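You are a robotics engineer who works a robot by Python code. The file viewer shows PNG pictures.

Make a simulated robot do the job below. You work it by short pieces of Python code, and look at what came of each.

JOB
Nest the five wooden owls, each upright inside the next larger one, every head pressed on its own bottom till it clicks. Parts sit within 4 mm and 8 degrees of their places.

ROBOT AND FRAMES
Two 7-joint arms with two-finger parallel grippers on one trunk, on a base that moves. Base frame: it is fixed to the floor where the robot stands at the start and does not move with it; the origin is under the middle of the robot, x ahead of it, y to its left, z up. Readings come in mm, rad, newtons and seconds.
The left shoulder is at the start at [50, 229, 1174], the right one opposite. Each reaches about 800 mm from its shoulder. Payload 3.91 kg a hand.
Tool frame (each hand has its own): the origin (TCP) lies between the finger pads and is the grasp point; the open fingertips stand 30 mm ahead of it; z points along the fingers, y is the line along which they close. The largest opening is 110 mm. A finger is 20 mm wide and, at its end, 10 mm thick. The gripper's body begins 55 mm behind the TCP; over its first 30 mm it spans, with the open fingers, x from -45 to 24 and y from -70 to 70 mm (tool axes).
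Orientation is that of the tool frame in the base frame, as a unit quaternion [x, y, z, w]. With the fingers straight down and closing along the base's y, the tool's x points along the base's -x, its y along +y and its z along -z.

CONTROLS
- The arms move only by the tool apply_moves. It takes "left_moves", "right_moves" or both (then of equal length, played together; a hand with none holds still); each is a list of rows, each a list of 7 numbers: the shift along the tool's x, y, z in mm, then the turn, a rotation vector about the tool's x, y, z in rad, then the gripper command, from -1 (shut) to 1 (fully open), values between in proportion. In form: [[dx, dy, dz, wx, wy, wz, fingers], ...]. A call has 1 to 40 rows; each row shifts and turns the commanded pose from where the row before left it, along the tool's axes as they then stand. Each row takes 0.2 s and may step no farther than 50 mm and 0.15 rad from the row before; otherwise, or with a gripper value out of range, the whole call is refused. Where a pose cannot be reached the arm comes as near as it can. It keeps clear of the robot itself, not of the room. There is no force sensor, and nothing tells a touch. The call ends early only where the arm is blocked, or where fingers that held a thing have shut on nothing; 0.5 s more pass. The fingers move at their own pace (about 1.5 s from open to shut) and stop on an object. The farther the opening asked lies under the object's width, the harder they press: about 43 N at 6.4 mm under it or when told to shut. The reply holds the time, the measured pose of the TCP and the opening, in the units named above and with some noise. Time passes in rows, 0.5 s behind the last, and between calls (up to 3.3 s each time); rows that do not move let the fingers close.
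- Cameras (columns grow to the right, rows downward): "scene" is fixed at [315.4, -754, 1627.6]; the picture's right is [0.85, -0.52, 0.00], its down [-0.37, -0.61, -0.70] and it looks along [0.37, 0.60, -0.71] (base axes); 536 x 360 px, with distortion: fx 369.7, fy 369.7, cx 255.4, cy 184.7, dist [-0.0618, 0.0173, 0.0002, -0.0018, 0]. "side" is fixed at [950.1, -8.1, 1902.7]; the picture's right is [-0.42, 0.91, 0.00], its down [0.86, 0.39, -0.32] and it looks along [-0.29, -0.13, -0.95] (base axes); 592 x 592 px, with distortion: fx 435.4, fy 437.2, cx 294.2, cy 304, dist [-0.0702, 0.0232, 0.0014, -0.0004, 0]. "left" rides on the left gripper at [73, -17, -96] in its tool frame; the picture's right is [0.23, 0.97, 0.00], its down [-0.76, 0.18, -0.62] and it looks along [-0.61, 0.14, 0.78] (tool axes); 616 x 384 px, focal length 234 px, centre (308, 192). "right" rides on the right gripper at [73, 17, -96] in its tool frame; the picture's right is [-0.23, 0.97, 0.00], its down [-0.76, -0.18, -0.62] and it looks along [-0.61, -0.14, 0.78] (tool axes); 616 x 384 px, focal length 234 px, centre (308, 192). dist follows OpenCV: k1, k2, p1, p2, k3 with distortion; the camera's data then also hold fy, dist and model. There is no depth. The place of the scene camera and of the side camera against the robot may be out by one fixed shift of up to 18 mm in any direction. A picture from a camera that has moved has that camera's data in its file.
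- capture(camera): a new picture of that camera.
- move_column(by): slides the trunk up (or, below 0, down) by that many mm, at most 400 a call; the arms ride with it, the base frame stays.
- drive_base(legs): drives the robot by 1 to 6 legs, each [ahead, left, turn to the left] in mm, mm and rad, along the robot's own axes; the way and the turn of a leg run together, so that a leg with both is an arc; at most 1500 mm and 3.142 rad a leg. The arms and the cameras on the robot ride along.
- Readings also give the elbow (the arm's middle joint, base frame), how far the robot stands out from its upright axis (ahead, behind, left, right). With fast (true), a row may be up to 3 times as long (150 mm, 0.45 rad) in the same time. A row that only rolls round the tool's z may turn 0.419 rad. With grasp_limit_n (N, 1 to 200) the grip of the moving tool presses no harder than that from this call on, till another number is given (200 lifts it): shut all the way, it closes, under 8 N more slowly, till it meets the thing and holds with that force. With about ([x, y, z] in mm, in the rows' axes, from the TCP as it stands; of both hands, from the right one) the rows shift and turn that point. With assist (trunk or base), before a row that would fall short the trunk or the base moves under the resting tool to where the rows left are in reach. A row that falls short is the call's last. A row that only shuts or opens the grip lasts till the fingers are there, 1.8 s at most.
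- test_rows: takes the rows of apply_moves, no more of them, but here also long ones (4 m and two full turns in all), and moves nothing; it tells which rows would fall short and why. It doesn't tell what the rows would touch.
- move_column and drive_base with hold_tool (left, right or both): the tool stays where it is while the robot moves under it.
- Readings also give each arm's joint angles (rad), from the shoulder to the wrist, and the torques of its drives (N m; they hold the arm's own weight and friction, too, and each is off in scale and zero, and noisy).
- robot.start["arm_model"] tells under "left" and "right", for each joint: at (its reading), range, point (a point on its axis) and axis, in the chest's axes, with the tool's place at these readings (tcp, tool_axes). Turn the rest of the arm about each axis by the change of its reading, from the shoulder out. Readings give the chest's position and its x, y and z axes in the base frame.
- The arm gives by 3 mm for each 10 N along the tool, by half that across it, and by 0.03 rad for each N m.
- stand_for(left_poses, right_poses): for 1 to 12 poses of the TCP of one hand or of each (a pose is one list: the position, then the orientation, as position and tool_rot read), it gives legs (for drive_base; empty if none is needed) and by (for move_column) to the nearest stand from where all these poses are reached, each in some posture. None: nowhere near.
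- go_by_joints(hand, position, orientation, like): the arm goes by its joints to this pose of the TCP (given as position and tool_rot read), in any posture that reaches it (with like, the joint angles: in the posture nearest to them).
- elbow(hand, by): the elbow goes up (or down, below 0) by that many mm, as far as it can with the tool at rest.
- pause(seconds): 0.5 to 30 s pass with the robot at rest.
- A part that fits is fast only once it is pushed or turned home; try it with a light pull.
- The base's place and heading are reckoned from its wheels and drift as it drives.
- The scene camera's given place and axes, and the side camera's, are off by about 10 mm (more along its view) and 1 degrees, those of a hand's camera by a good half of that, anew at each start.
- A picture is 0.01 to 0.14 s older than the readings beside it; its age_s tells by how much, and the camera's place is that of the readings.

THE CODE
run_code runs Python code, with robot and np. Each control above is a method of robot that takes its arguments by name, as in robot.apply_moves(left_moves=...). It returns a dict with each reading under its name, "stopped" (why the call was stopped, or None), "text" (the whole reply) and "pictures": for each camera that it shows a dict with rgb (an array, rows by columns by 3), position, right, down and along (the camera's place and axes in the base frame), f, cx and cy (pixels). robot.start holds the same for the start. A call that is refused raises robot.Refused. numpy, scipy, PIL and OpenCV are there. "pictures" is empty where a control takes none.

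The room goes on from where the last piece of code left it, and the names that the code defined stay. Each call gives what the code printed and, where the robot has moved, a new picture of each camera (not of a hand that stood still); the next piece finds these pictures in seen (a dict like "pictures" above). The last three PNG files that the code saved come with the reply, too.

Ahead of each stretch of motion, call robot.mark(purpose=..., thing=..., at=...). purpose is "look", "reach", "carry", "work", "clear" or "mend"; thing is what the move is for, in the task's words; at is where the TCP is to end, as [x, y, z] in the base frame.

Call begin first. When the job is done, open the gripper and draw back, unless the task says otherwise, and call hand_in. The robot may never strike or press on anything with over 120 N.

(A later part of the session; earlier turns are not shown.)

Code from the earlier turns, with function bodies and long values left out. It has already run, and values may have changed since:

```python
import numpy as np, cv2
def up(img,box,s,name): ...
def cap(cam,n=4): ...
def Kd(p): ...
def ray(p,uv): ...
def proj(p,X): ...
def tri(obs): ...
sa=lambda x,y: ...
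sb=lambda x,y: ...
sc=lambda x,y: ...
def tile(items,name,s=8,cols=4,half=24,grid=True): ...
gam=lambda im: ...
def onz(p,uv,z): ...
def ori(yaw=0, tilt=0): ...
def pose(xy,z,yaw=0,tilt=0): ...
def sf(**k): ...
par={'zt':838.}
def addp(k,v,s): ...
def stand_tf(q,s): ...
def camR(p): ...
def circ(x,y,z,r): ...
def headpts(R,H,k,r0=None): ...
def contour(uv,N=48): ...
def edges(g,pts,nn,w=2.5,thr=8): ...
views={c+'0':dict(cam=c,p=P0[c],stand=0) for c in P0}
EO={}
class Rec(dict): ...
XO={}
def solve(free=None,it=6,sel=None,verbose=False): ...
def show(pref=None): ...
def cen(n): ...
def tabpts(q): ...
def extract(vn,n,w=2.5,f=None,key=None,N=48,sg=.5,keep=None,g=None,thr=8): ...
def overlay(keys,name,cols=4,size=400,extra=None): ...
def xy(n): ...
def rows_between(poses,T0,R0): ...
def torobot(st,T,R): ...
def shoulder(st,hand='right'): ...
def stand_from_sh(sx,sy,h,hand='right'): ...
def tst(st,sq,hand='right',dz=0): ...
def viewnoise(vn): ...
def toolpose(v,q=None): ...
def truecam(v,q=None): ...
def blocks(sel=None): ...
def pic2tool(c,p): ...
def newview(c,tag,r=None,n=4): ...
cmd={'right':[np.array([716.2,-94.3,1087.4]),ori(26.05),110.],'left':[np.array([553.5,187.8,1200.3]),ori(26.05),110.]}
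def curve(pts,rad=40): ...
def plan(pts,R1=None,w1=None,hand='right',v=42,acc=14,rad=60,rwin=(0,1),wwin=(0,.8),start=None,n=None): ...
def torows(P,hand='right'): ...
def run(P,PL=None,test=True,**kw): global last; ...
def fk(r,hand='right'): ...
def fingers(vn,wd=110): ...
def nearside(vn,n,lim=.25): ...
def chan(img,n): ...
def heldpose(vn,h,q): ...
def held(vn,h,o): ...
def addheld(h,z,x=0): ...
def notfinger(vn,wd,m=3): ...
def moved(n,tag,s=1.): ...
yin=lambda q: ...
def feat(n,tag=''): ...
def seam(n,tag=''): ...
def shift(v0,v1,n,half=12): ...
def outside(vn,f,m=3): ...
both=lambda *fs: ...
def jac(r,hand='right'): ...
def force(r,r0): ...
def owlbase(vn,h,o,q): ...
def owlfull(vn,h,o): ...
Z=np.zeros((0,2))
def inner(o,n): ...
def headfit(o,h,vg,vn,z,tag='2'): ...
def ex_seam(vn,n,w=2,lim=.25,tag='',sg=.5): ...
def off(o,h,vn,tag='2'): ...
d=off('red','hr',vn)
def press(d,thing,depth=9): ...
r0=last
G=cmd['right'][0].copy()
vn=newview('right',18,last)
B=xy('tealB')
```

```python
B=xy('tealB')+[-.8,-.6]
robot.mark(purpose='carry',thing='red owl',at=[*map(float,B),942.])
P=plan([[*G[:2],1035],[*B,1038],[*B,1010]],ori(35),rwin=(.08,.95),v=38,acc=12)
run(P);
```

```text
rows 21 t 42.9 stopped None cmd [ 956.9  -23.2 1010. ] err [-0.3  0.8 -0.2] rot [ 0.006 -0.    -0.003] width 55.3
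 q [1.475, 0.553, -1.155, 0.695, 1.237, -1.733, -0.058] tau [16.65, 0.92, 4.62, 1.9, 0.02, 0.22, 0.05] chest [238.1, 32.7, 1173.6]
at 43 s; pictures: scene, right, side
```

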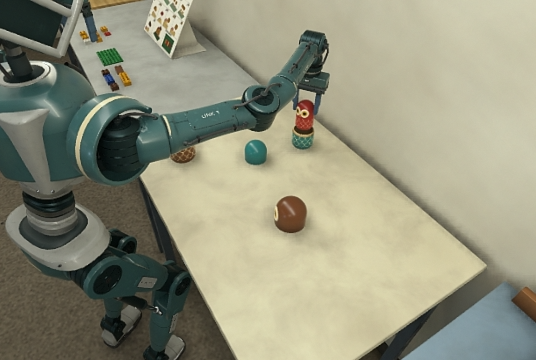

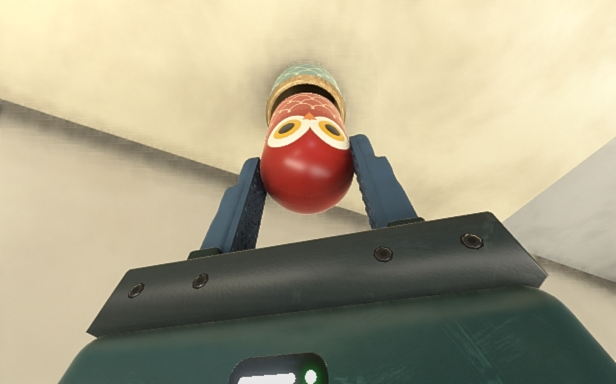

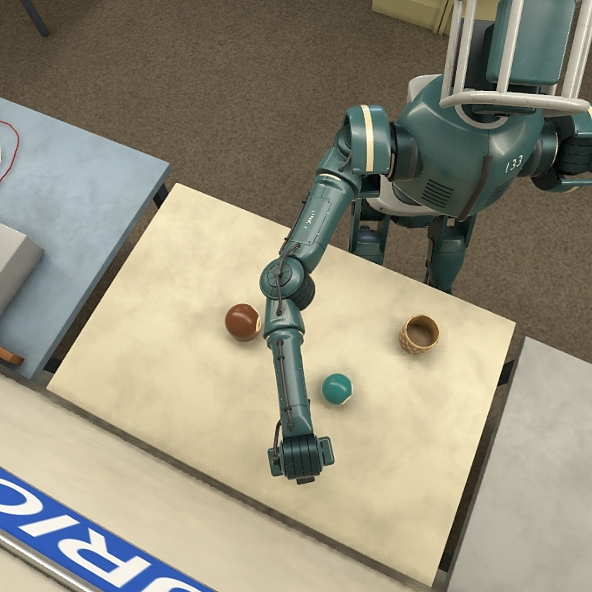

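```python
vn=newview('right',19,last); newview('scene',19)
def owlfit(o,h,vp,vn,n,z,x=0):
    addheld(h,z,x); wd=2*par[o+'.R']
    XO[h]=lambda q:np.r_[(owlbase(vp,h,o,q)[0]-[q[o+'B2.x'],q[o+'B2.y'],q['zt']])/[1,1,.3],owlbase(vp,h,o,q)[1][:2,2]/.002]
    for w in(4,2,1.5):
        for a in(vp,vn): extract(a,o+'H',w,f=held(a,h,o),key=h,keep=both(notfinger(a,wd,2),lambda p,n:n[:,1]>0),N=80)
        ex_seam(vn,n,w,.4); extract(vn,n,w,keep=outside(vn,owlfull(vn,h,o),1),N=80)
        solve(it=2)
    show(('zt',n[:-1],'right',h,'v'+vn)); T,R=owlbase(vn,h,o,par); d=T-[*xy(n),par['zt']+par[n[:-1]+'.Hb']]
    print('off rim',d,'axis',R[:,2],'tool-cmd',toolpose(views[vn])[0]-cmd['right'][0])
    EO[vn,'full']=(owlfull(vn,h,o),Z,Z,1); sn=vn.replace('right','scene'); EO[sn,'full']=EO[vn,'full']
    overlay([(vn,[n+'s',n,h,'full']),(sn,['full',n])],'a.png',cols=2,size=800); return d
d=owlfit('red','or','right17',vn,'tealB',45.5,-1)
```

```text
right19 [[957.3, -21.9, 1009.5], [956.6, -22.4, 1009.8]]
zt=848.78±0.90; right.t0=0.94±0.28; right.w0=0.0008; right.t1=0.58±0.50; right.w1=0.0006; right.t2=-4.49±0.76; right.w2=0.0092; tealB.x=958.06±0.65; tealB.y=-22.36±0.49; tealH.x=785.17±0.53; tealH.y=-4.34±0.39; teal.R=35.28±0.13; teal.Hh=65.56±0.34; teal.dome=0.98±0.01; teal.Hb=61.39±0.36; teal.Ri=30.81±0.12; right.eb=-0.15±0.09; teal.lip=7.73±0.46; teal.Rb=35.37±0.16; vright19.t0=-0.69±0.49; vright19.w0=-0.0002; vright19.t1=-0.51±0.48; vright19.w1=0.0004; vright19.t2=-0.28±0.68; vright19.w2=0.0000; or.x=-0.84±0.62; or.y=0.07±0.15; or.z=45.62±0.94; or.a=0.0070; or.b=0.0043
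off rim [-1.12502969  0.31821548 11.43233585] axis [-6.44660727e-04  3.12570014e-03  9.99994907e-01] tool-cmd [-0.60497461  0.54774215 -0.63809818]
at 43 s; pictures: a.png
```

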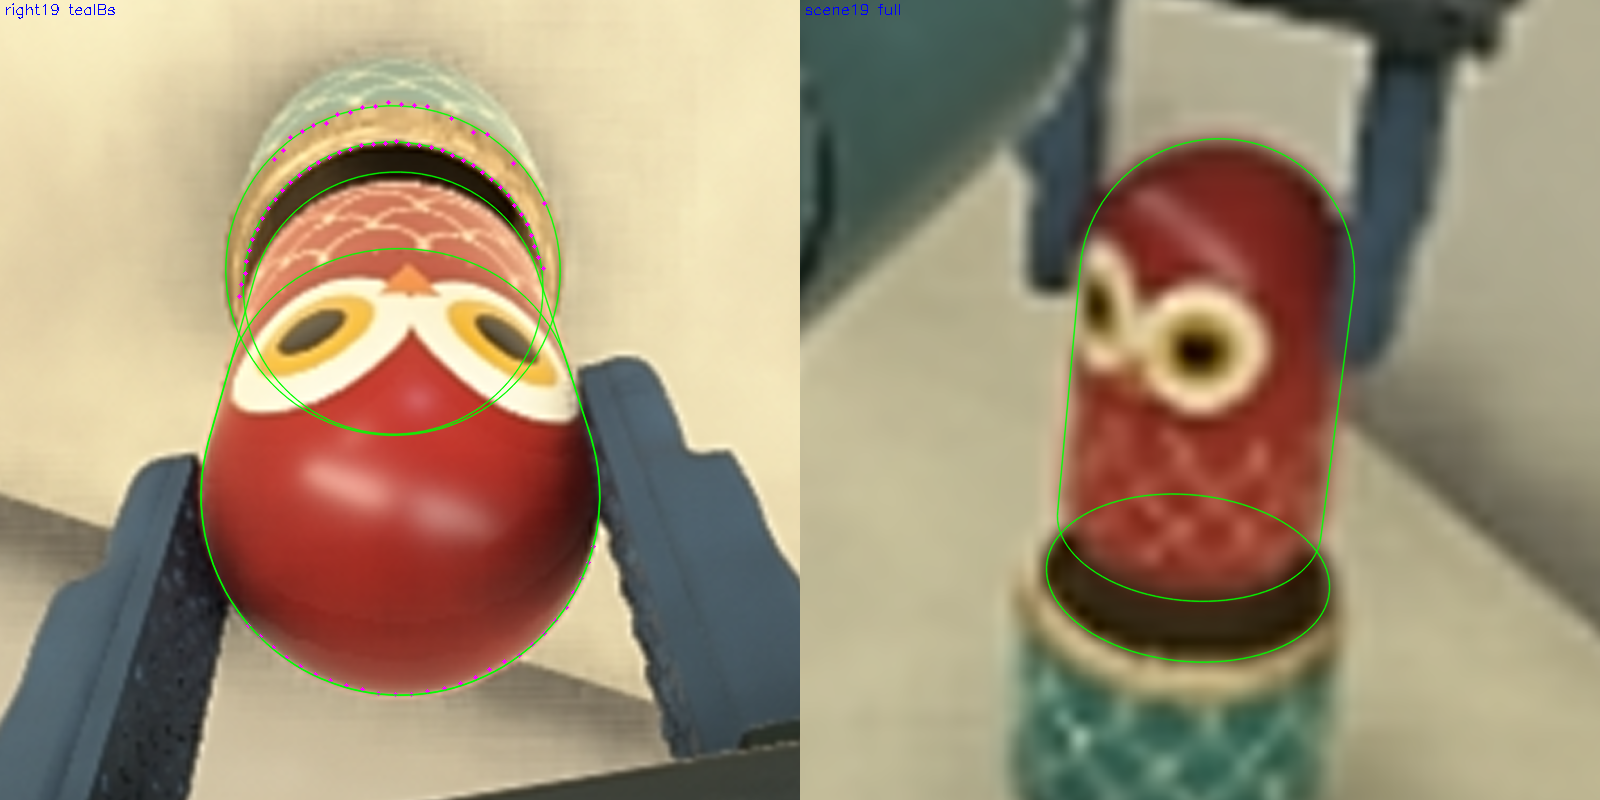

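```python
r0=last
G=cmd['right'][0]+[.8,-.3,-68]
robot.mark(purpose='carry',thing='red owl',at=G.tolist())
P=plan([[*G[:2],1003],G],v=14,acc=6,rad=3); P.append([G,P[-1][1],0.]); P.append([G,P[-1][1],65.])
run(P); print('F',force(last,r0))
vn=newview('right',20,last); tile([(views[vn]['p']['rgb'],(305,145),vn)],'a.png',s=6,cols=1,half=76)
```

```text
rows 9 t 44.9 stopped None cmd [957.7 -23.5 942. ] err [-0.7  0.4 -0.8] rot [ 0.009 -0.001 -0.003] width 65.3
 q [1.374, 0.557, -1.201, 0.688, 1.264, -1.602, -0.059] tau [16.46, 1.41, 4.14, 1.41, 0.05, 0.09, 0.01] chest [237.0, 34.3, 1173.7]
F [0.2 1.  0.3]
right20 [[957.6, -22.3, 942.3], [957.0, -23.1, 941.2]]
at 45 s; pictures: scene, right, side, a.png
```

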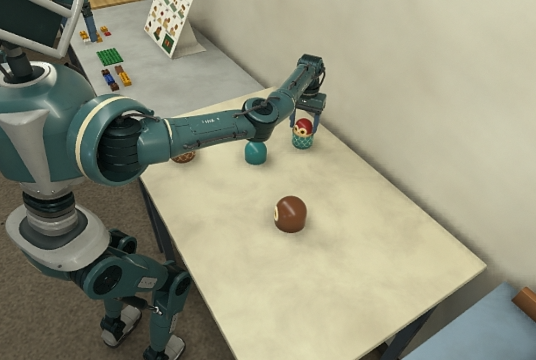

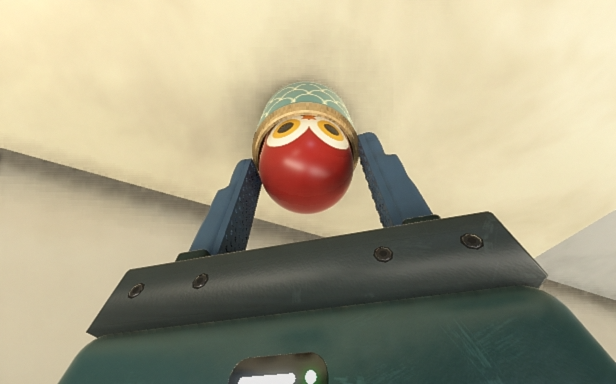

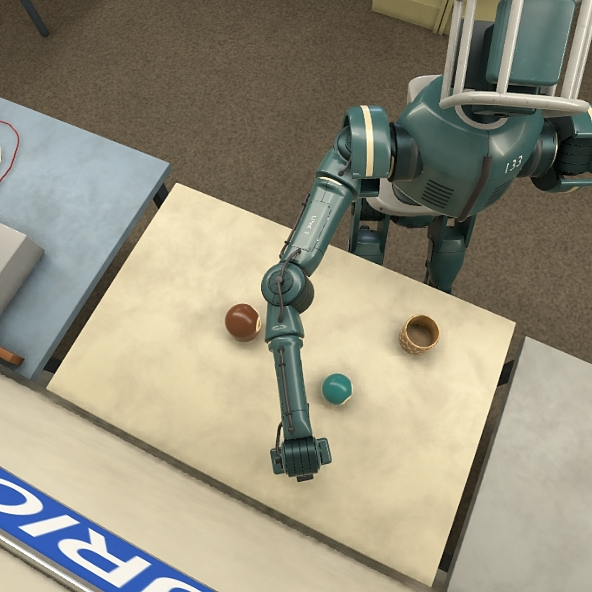

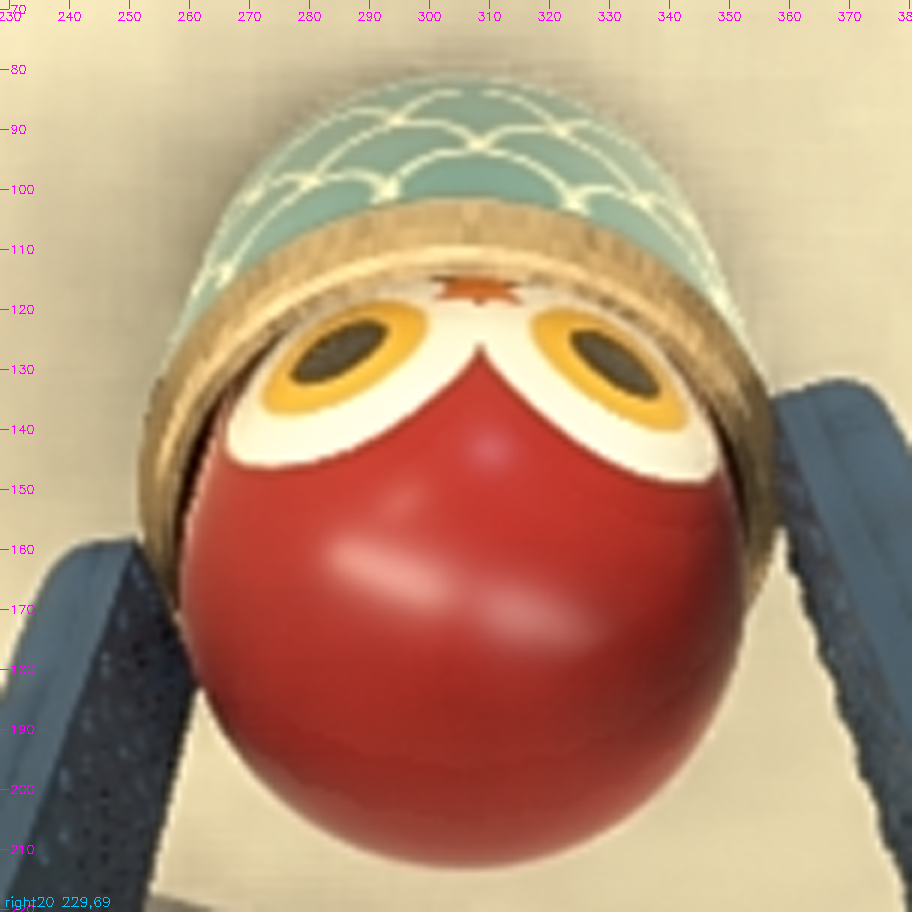

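```python
def ex_seam(vn,n,w=2,lim=.25,tag='',sg=.5):
    f=views[vn]['p']['rgb'].astype(float); rg=(f[...,0]-f[...,1])/(f[...,0]+f[...,1]+1); gb=(f[...,1]-f[...,2])/(f[...,1]+f[...,2]+1)
    g={'redB':300*rg-120*gb,'tealB':-300*rg-200*gb,'brownB':-f[...,1]-200*gb}.get(n,-chan(f,''))
    extract(vn,n,w,f=seam(n,tag),key=n+'s',keep=nearside(vn,n,lim),g=g,N=80,sg=sg,thr=5)
H=xy('tealH')
robot.mark(purpose='reach',thing='teal owl head',at=[*map(float,H),897.])
P=plan([[*G[:2],1002],[*H,1000],[*H,960]],ori(65),96,rwin=(.2,.95),wwin=(.08,.7),rad=35)
run(P);
```

```text
rows 9 t 47.1 stopped None cmd [785.2  -4.3 960. ] err [-0.3 -1.2 -1.5] rot [-0.    -0.007 -0.003] width 96.1
 q [1.206, 0.913, -1.164, 1.726, 1.365, -1.71, 0.073] tau [11.9, 2.38, 6.68, 0.93, 0.06, 0.15, 0.0] chest [237.1, 33.2, 1174.0]
at 47 s; pictures: scene, right, side
```

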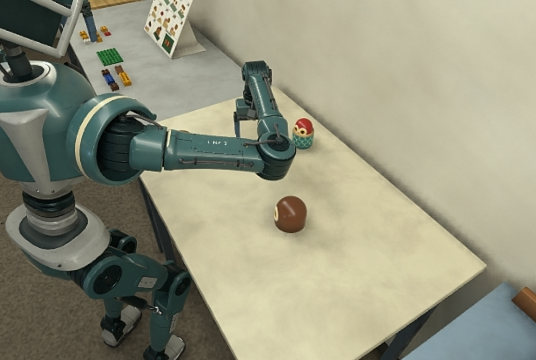

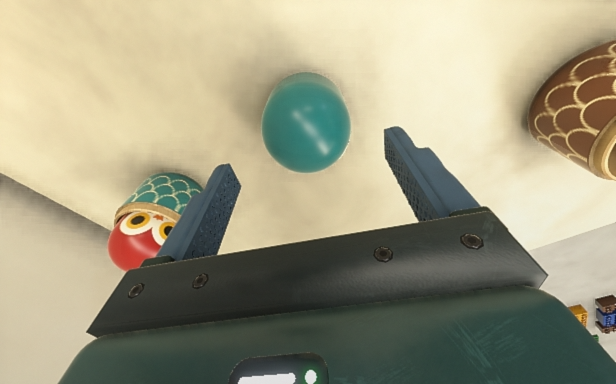

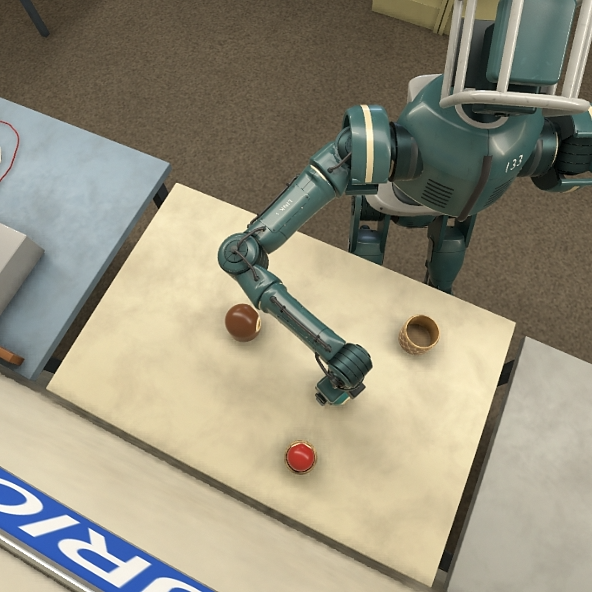

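```python
vn=newview('right',21,last); newview('scene',21); newview('side',21)
fin=inner('red','tealB'); moved('tealB','2',1.5)
for w in(3,1.5):
    ex_seam('right19','tealB',w,.5); ex_seam('right20','tealB',w,.4,'2')
    extract('right20','redH',w,f=fin,key='in',keep=lambda p,n:n[:,1]>.6,N=80)
    extract(vn,'tealH',w,keep=notfinger(vn,96),N=64); solve(it=2)
show(('zt','teal','inred','v'+vn)); print(toolpose(views[vn])[0]-cmd['right'][0])
for c in('scene21','side21'): EO[c,'in']=(fin,Z,Z,1); EO[c,'tealBs']=(seam('tealB','2'),Z,Z,1)
overlay([(vn,'tealH'),('right20',['in','tealBs']),('scene21',['in','tealBs']),('side21',['in','tealBs'])],'a.png',cols=2,size=600)
```

```text
right21 [[785.3, -3.3, 959.6], [784.9, -5.5, 958.5]]
zt=848.68±0.88; tealB.x=958.28±0.60; tealB.y=-22.38±0.47; tealH.x=785.41±0.47; tealH.y=-4.32±0.37; teal.R=35.27±0.12; teal.Hh=65.77±0.33; teal.dome=0.98±0.01; teal.Hb=61.48±0.35; teal.Ri=30.76±0.12; teal.lip=8.19±0.41; teal.Rb=35.55±0.14; vright21.t0=-0.66±0.39; vright21.w0=0.0006; vright21.t1=-0.03±0.40; vright21.w1=0.0001; vright21.t2=-0.18±0.43; vright21.w2=-0.0000; inred.x=958.14±1.23; inred.y=-22.32±0.80; inred.z=4.95±1.39; tealB2.x=959.05±0.79; tealB2.y=-22.28±0.70
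[-0.7432478  -0.10538052 -1.13514956]
at 47 s; pictures: a.png
```

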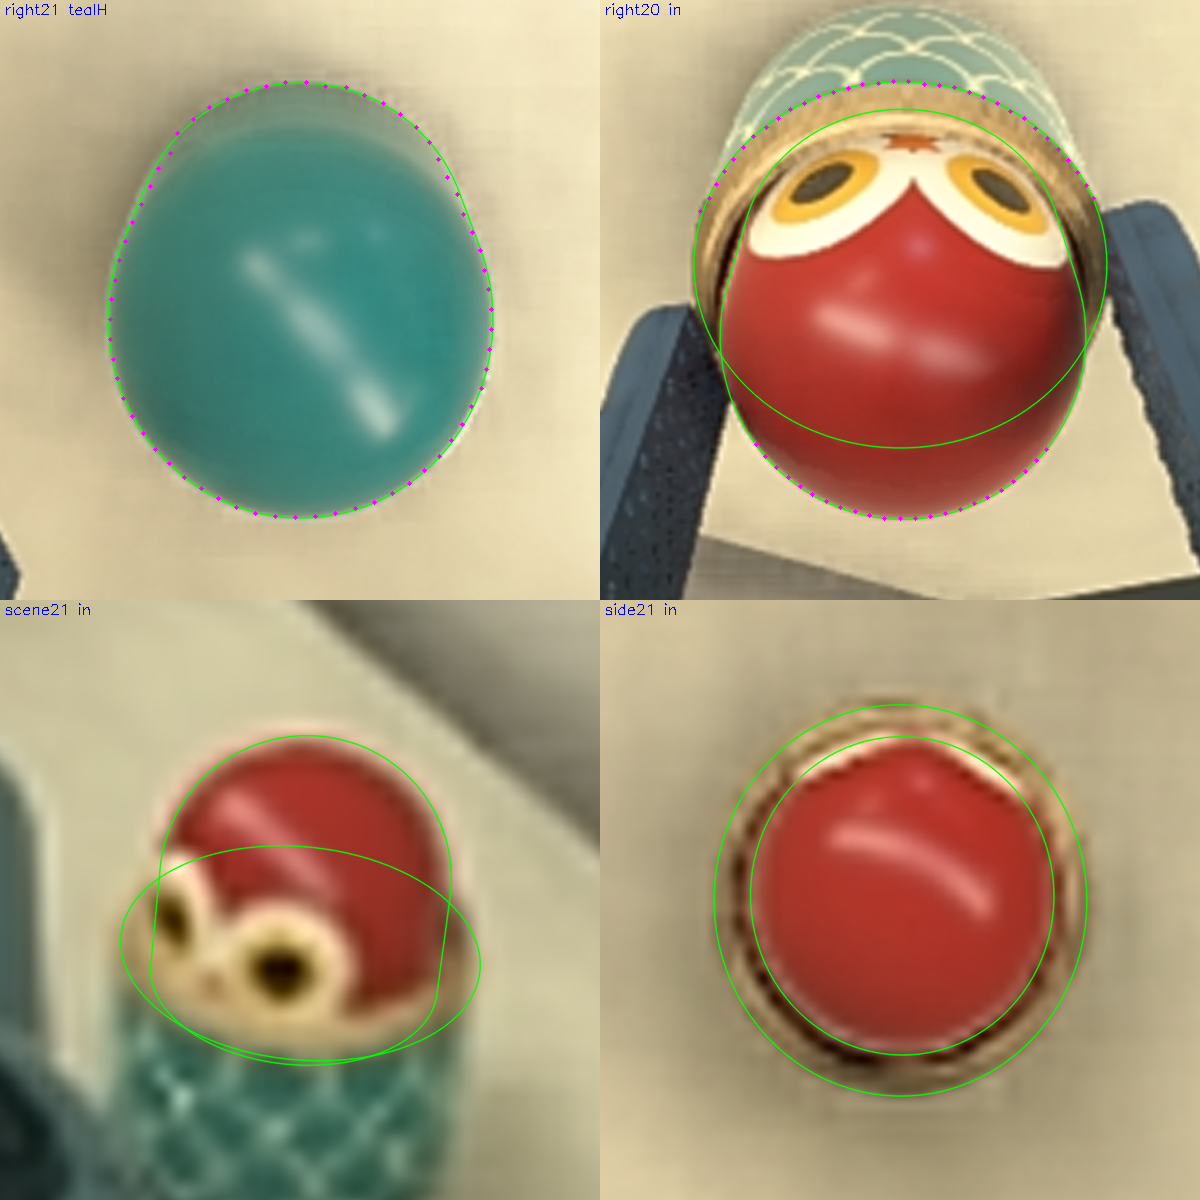

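```python
G=np.array([786.1,-4.2,898.7])
robot.mark(purpose='reach',thing='teal owl head',at=G.tolist())
P=plan([G],w1=84,wwin=(0,1)); P.append([G,P[-1][1],0.])
run(P);
```

```text
rows 5 t 49.3 stopped None cmd [786.1  -4.2 898.7] err [-1.1  0.2 -1.9] rot [ 0.002 -0.003 -0.003] width 70.4
 q [1.127, 0.904, -1.239, 1.686, 1.299, -1.573, 0.058] tau [11.74, 2.55, 6.54, 1.11, 0.0, 0.16, 0.01] chest [238.5, 32.5, 1173.2]
at 49 s; pictures: scene, right, side
```

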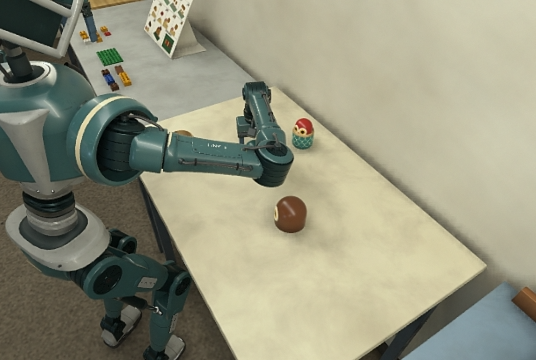

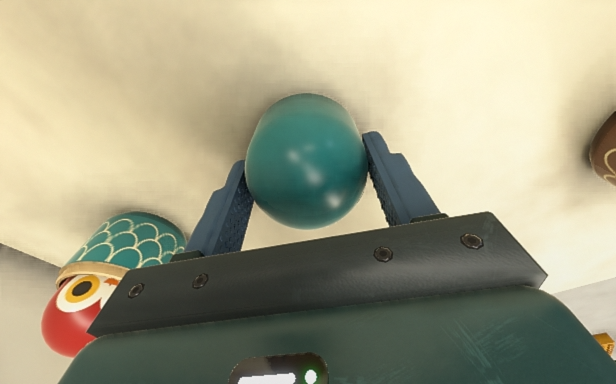

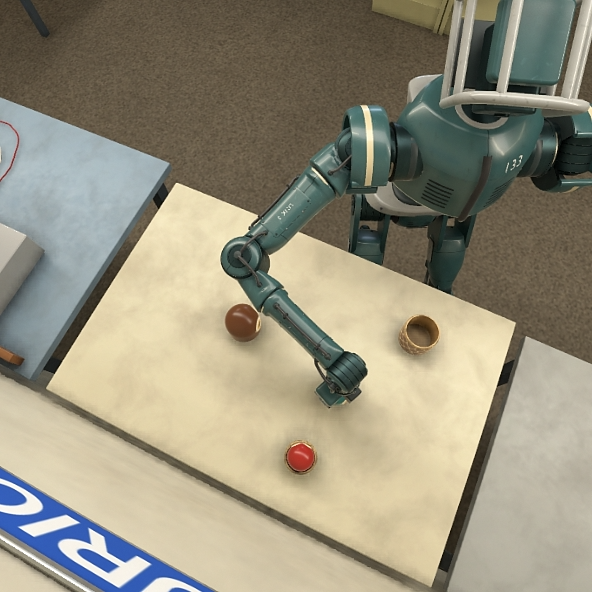

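```python
newview('right',22,last)
B=np.array([958.8,-22.8])
robot.mark(purpose='carry',thing='teal owl head',at=[*map(float,B),951.])
P=plan([[*G[:2],1020],[*B,1020],[*B,986]],ori(40),rwin=(.15,.9),rad=45)
run(P);
```

```text
right22 [[784.9, -3.7, 897.7], [785.0, -4.0, 896.8]]
rows 10 t 51.7 stopped None cmd [958.8 -22.8 986. ] err [-0.3  1.7  0.1] rot [-0.001 -0.003  0.002] width 70.4
 q [1.44, 0.543, -1.159, 0.675, 1.229, -1.693, -0.157] tau [16.92, 1.26, 4.14, 1.83, 0.01, 0.14, 0.03] chest [238.6, 32.6, 1173.2]
at 52 s; pictures: scene, right, side
```

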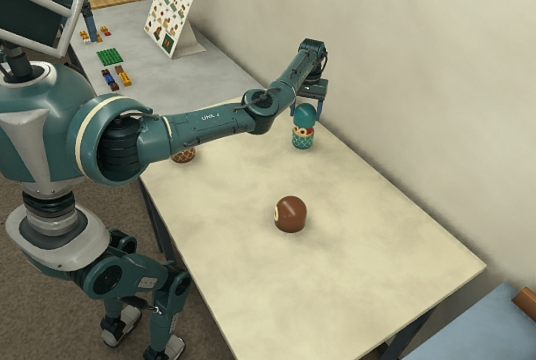

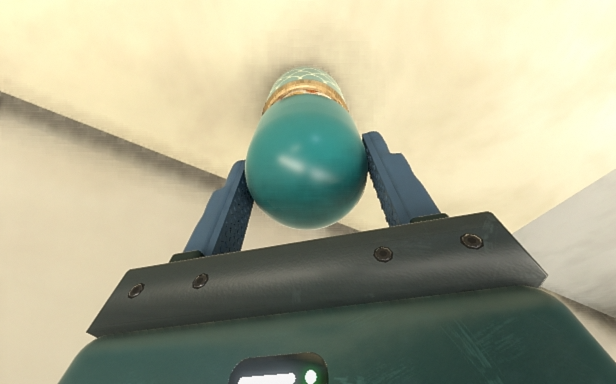

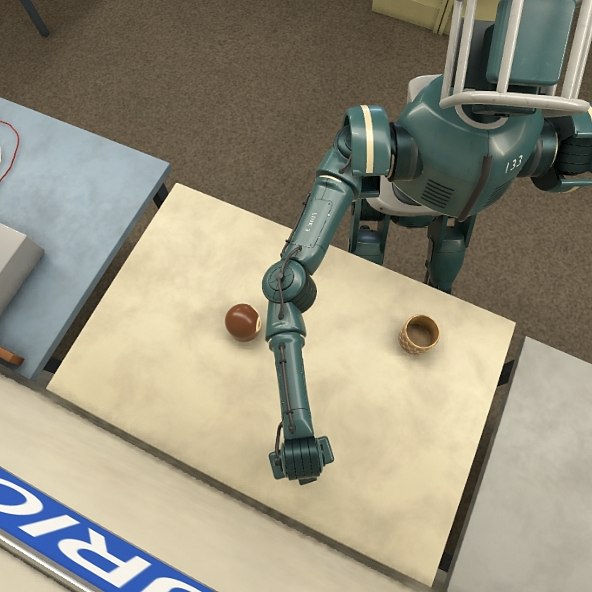

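```python
vn=newview('right',23,last); newview('scene',23)
d=headfit('teal','ht','right22',vn,48.5)
EO['scene23','ht']=(held(vn,'ht','teal'),Z,Z,1);EO['scene23','tealBs']=(seam('tealB','2'),Z,Z,1)
overlay([('scene23',['ht','tealBs'])],'b.png',cols=1,size=600)
```

```text
right23 [[959.3, -21.5, 986.3], [958.5, -21.1, 986.1]]
zt=848.56±0.84; tealB.x=958.30±0.58; tealB.y=-22.40±0.47; tealH.x=785.41±0.46; tealH.y=-4.35±0.36; teal.R=35.23±0.12; teal.Hh=65.78±0.30; teal.dome=0.97±0.01; teal.Hb=61.61±0.35; teal.Ri=30.76±0.12; teal.lip=8.14±0.40; teal.Rb=35.56±0.14; tealB2.x=959.19±0.63; tealB2.y=-22.24±0.56; vright23.t0=-0.18±0.54; vright23.w0=0.0000; vright23.t1=-0.07±0.53; vright23.w1=0.0001; vright23.t2=-0.26±0.73; vright23.w2=-0.0000; ht.x=0.62±0.38; ht.y=0.27±0.13; ht.z=48.96±0.82; ht.a=-0.0014; ht.b=0.0032
off seat [-1.01181978  0.59263677 34.92328727] axis [0.00111561 0.00253838 0.99999616] tool-cmd [-0.08152753  1.4246577  -0.08166974]
at 52 s; pictures: a.png, b.png
```

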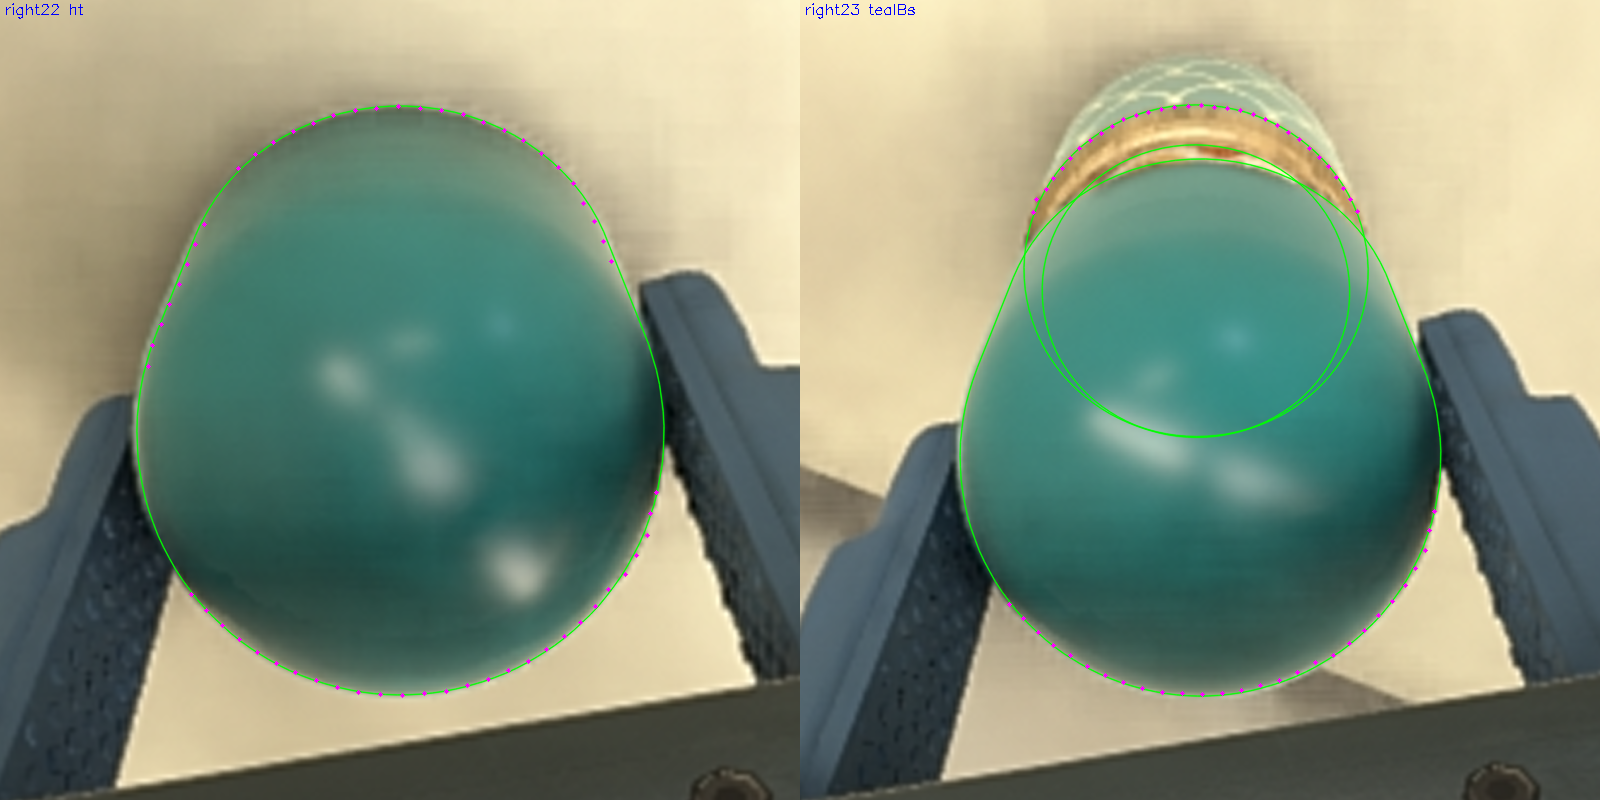

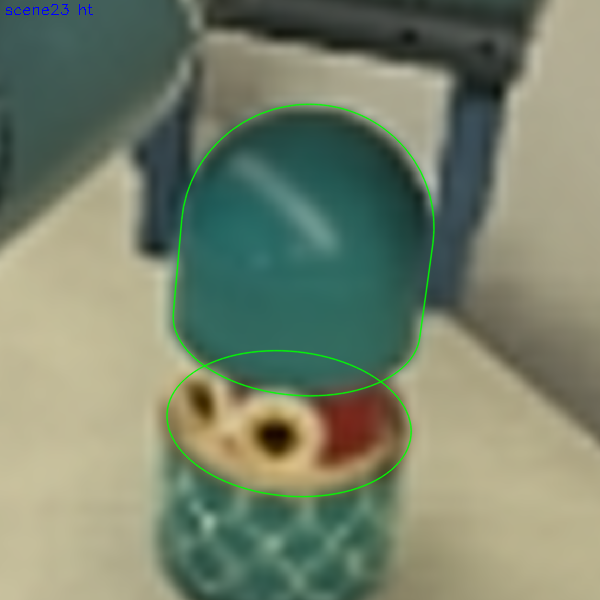

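```python
r0=last
press(np.array([-.5,.8,34.9]),'teal owl head',10)
vn=newview('right',24,last); newview('scene',24)
tile([(views[a]['p']['rgb'],(307,148),a) for a in('right23',vn)],'a.png',s=5,cols=2,half=86)
tile([(views['scene24']['p']['rgb'],(303,130),'')],'b.png',s=12,cols=1,half=28)
```

```text
rows 6 t 53.2 stopped None cmd [959.3 -23.6 951.1] err [-2.  -0.3  1. ] rot [-0.002 -0.007  0.002] width 70.4
 q [1.396, 0.545, -1.21, 0.665, 1.264, -1.614, -0.159] tau [14.83, 1.15, 3.8, 1.45, 0.24, 0.17, 0.02] chest [238.2, 32.5, 1173.7]
F [ 0.1 -0.1  3.5] fk [  0.31802799  -1.07487138 -34.52037668]
rows 3 t 54.1 stopped None cmd [959.3 -23.6 941.1] err [-1.   0.6  8. ] rot [-0.001 -0.009  0.002] width 70.4
 q [1.393, 0.539, -1.208, 0.654, 1.26, -1.607, -0.166] tau [7.45, -0.79, 1.94, 0.18, 0.25, 0.55, -0.02] chest [235.9, 34.4, 1175.1]
F [-2.1 -2.8 17.7] fk [-0.9495985   2.40402536  0.08838958]
right24 [[958.2, -22.0, 951.2], [958.3, -23.0, 949.1]]
at 54 s; pictures: scene, right, side, a.png, b.png
```

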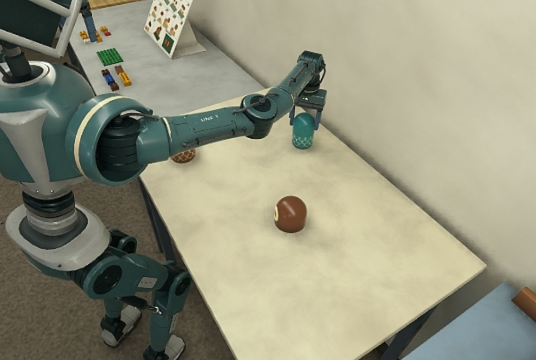

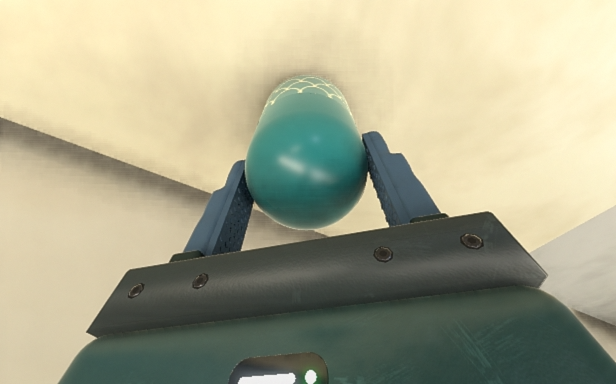

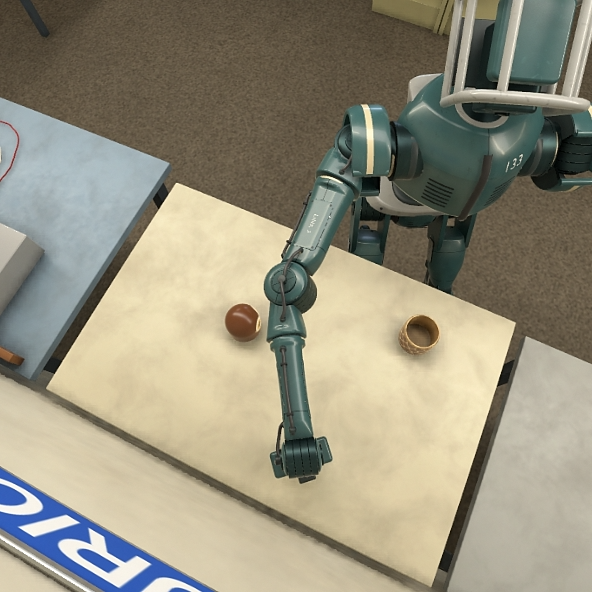

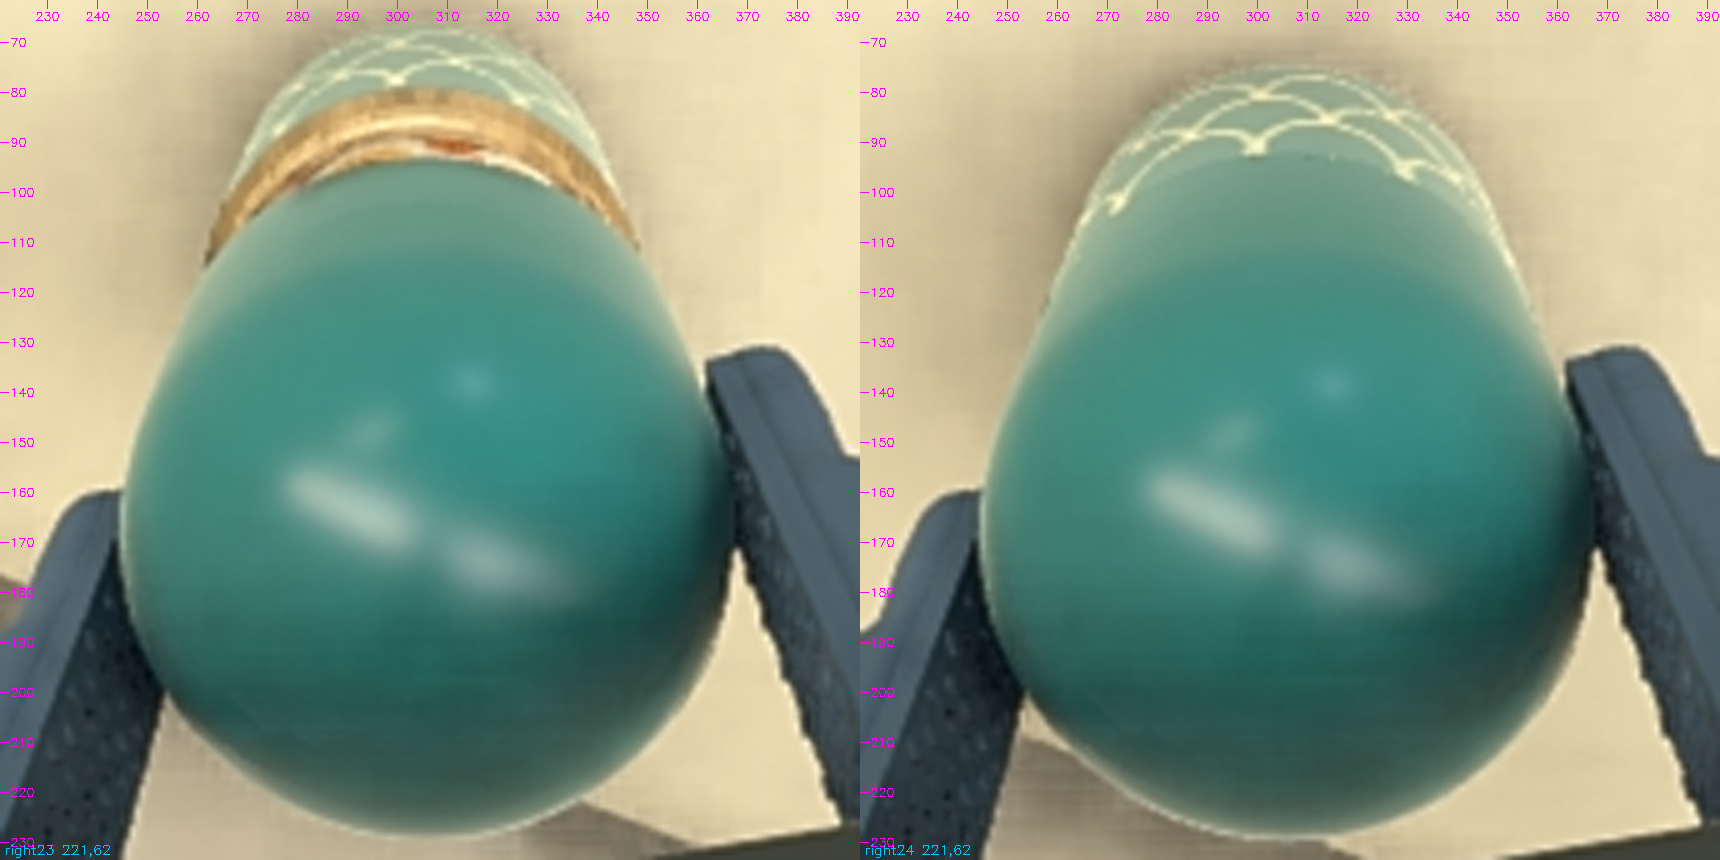

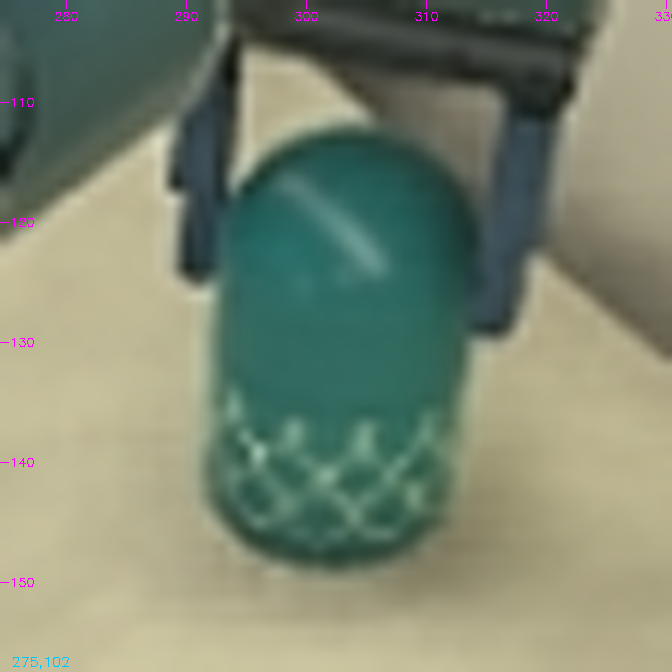

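```python
G=cmd['right'][0].copy(); G[2]=959
robot.mark(purpose='work',thing='teal owl head',at=G.tolist())
run(plan([G],v=8,acc=10)); print('F',force(last,r0))
vn=newview('right',25,last); newview('scene',25)
tile([(views[a]['p']['rgb'],(307,110),a) for a in('right24',vn)],'a.png',s=7,cols=2,half=56)
tile([(views[a]['p']['rgb'],(303,130),a) for a in('scene24','scene25')],'b.png',s=12,cols=2,half=28)
```

```text
rows 3 t 55.1 stopped None cmd [959.3 -23.6 959. ] err [-1.3  1.1 -1.4] rot [-0.001 -0.003  0.002] width 70.4
 q [1.407, 0.545, -1.201, 0.665, 1.258, -1.632, -0.161] tau [18.07, 0.39, 4.72, 1.41, 0.04, 0.16, -0.05] chest [238.1, 33.4, 1174.5]
F [-0.9 -1.1 -1.3]
right25 [[959.3, -23.2, 957.8], [958.0, -22.5, 957.6]]
at 55 s; pictures: scene, right, side, a.png, b.png
```

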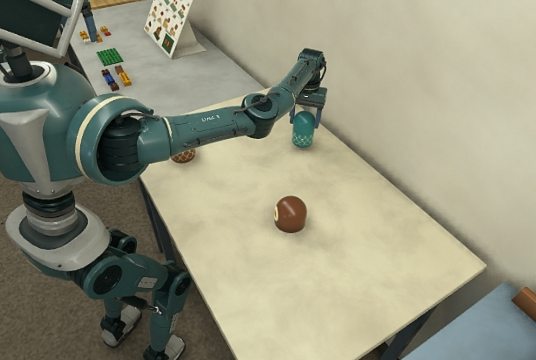

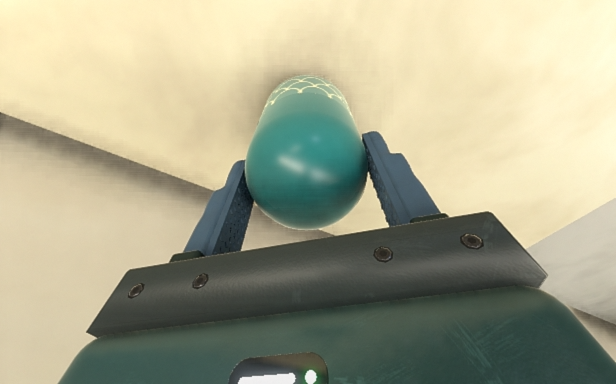

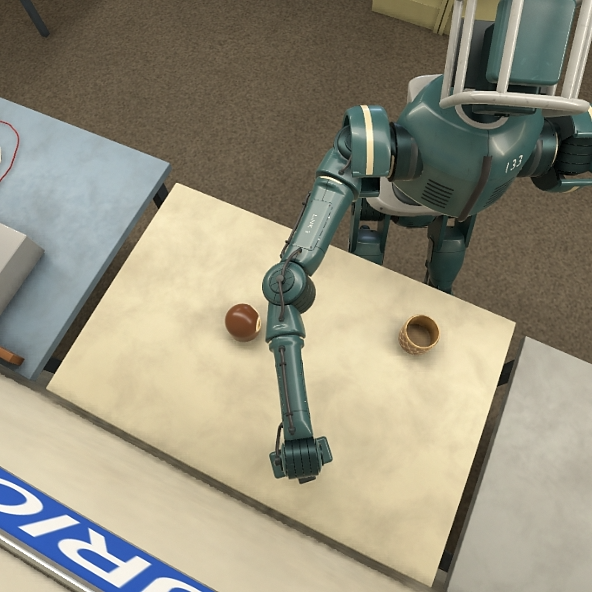

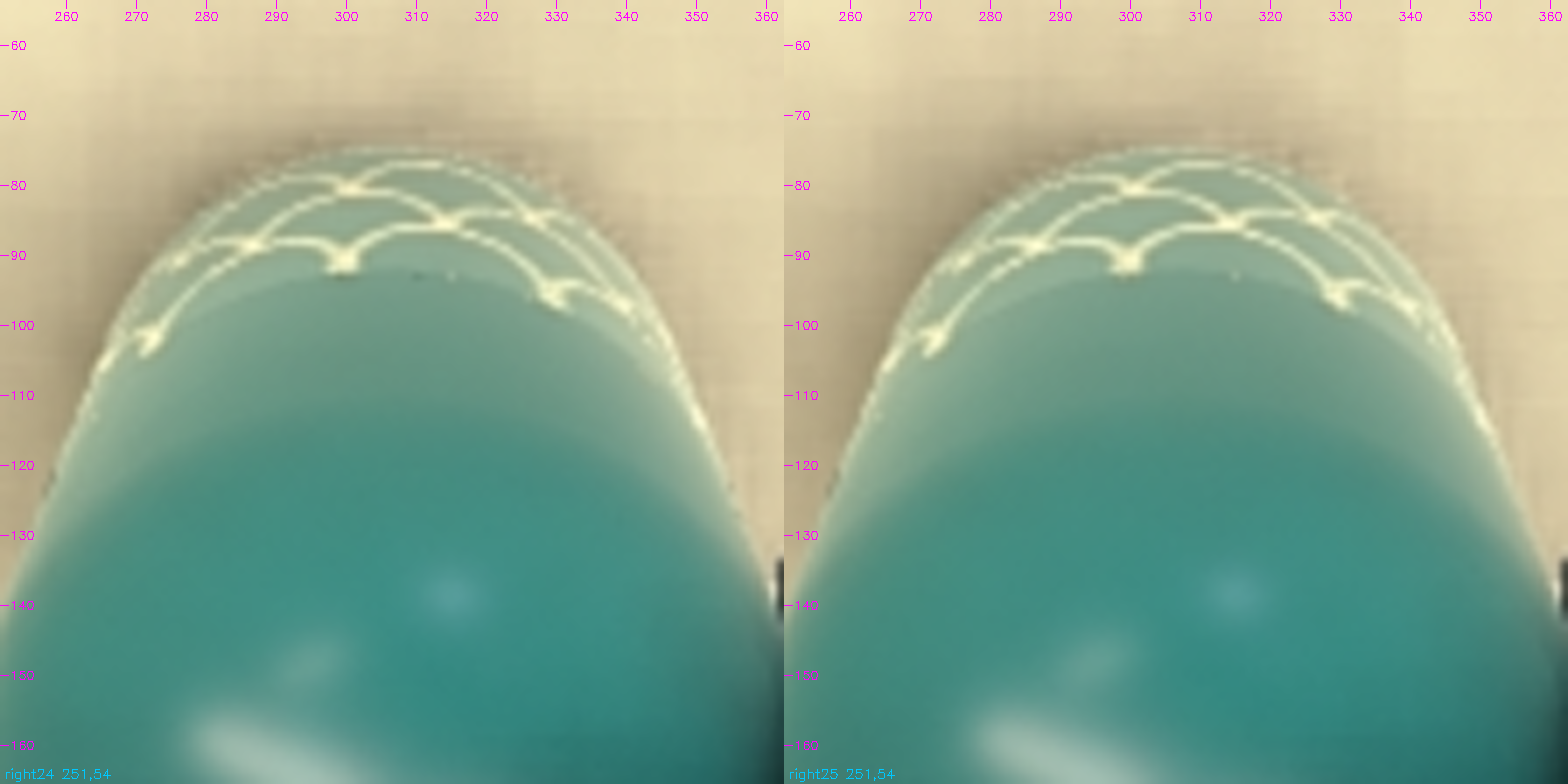

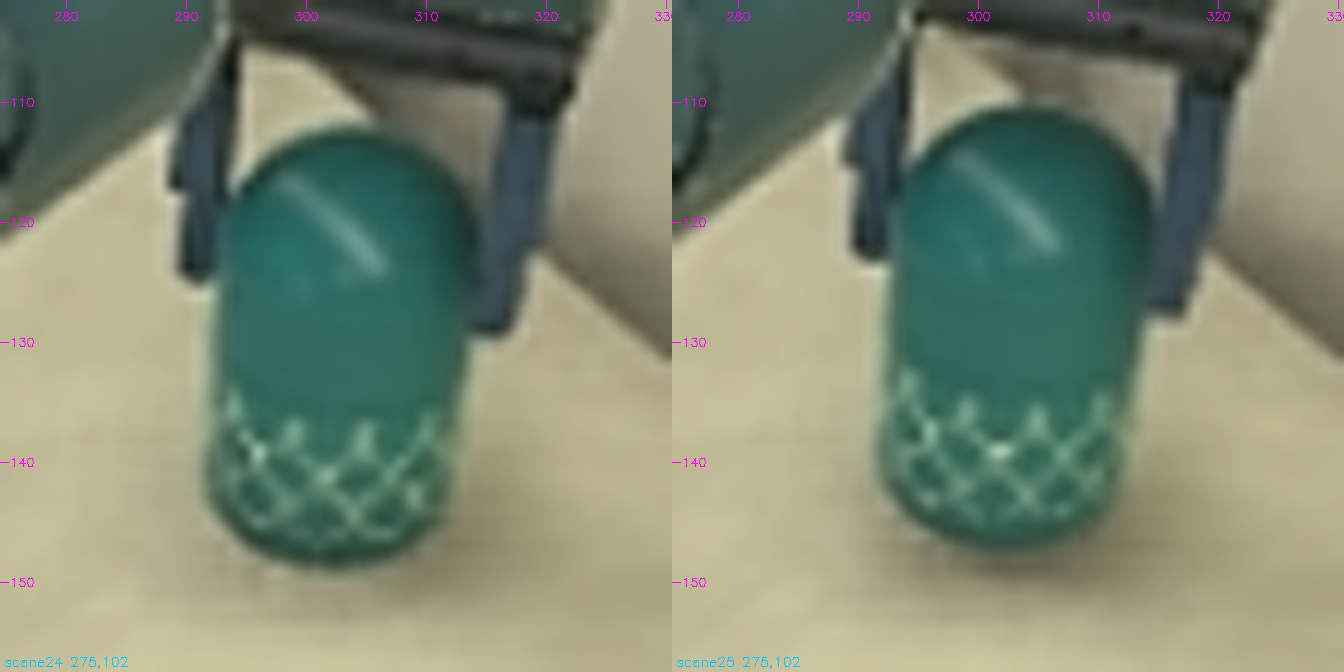

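```python
B=xy('brownB')+[.4,.2]; print(B)
robot.mark(purpose='carry',thing='teal owl',at=[*map(float,B),956.])
P=plan([[*(G[:2]+[-8,3]),1030],[*B,1066],[*B,1036]],ori(45),rwin=(.08,.95),v=38,acc=12,rad=50)
run(P);
```

```text
[590.91073042 129.49107243]
rows 16 t 58.8 stopped None cmd [ 590.9  129.5 1036. ] err [-2.2  1.   0.2] rot [ 0.003 -0.001 -0.004] width 70.4
 q [1.59, 0.511, -1.408, 2.049, 1.662, -1.716, 1.218] tau [13.01, 0.3, 7.15, -1.05, 0.13, 0.07, -0.05] chest [236.7, 34.0, 1172.3]
at 59 s; pictures: scene, right, side
```

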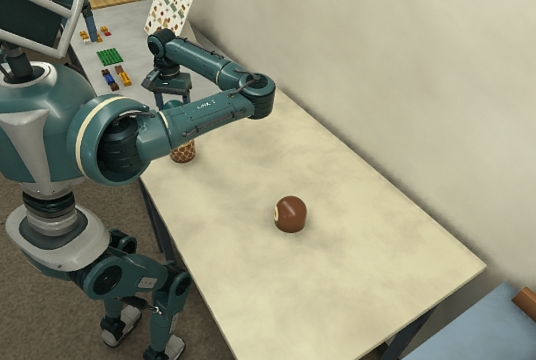

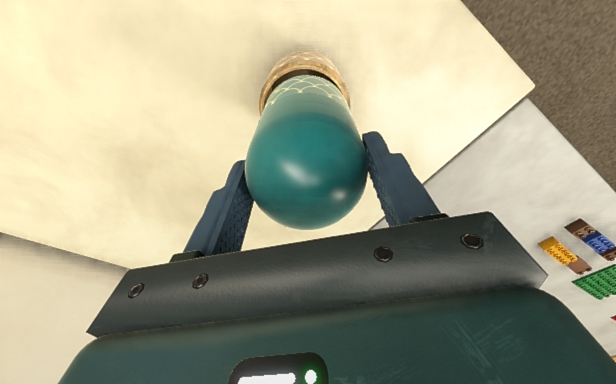

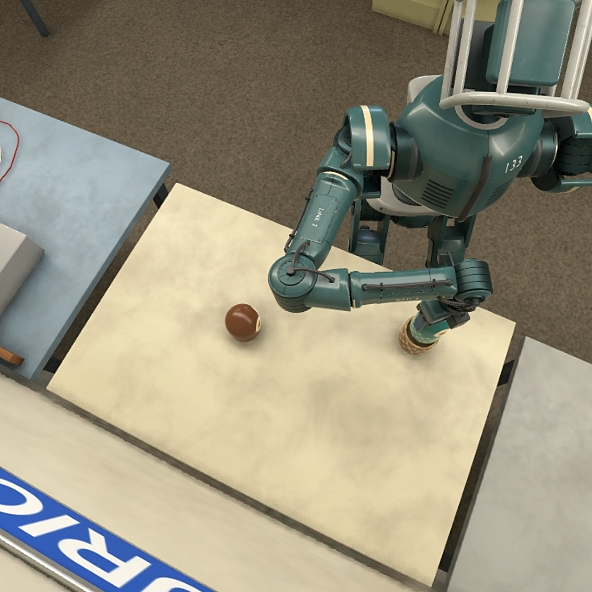

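```python
vn=newview('right',26,last); newview('scene',26); newview('side',26)
d=owlfit('teal','ot','right24',vn,'brownB',48.3,.5)
newview('left',26); EO['left26','full']=EO[vn,'full'];EO['side26','full']=EO[vn,'full']
overlay([('left26',['full','brownB']),('side26',['full','brownB'])],'b.png',cols=2,size=700)
```

```text
right26 [[588.9, 131.8, 1036.8], [588.7, 130.5, 1036.2]]
zt=848.53±0.81; right.t0=0.83±0.27; right.w0=-0.0006; right.t1=0.41±0.48; right.w1=0.0010; right.t2=-4.47±0.69; right.w2=0.0097; brownB.x=590.65±0.38; brownB.y=129.50±0.39; brownH.x=727.18±0.43; brownH.y=-275.82±0.37; brown.R=42.30±0.12; brown.Hh=80.01±0.27; brown.dome=0.97±0.01; brown.Hb=73.31±0.34; brown.Ri=37.94±0.11; right.eb=-0.15±0.08; brown.lip=8.00±0.58; brown.Rb=42.22±0.16; vright26.t0=-0.53±0.41; vright26.w0=-0.0006; vright26.t1=-0.93±0.39; vright26.w1=0.0005; vright26.t2=-0.10±0.73; vright26.w2=0.0000; ot.x=0.91±0.57; ot.y=0.34±0.15; ot.z=48.45±0.84; ot.a=-0.0032; ot.b=0.0046
off rim [-3.46287823  0.37969528 12.6873306 ] axis [ 4.62489380e-03 -1.16518515e-04  9.99989298e-01] tool-cmd [-2.63137359  0.7280588   0.42313115]
left26 [[435.3, 431.8, 1201.6]]
at 59 s; pictures: a.png, b.png
```

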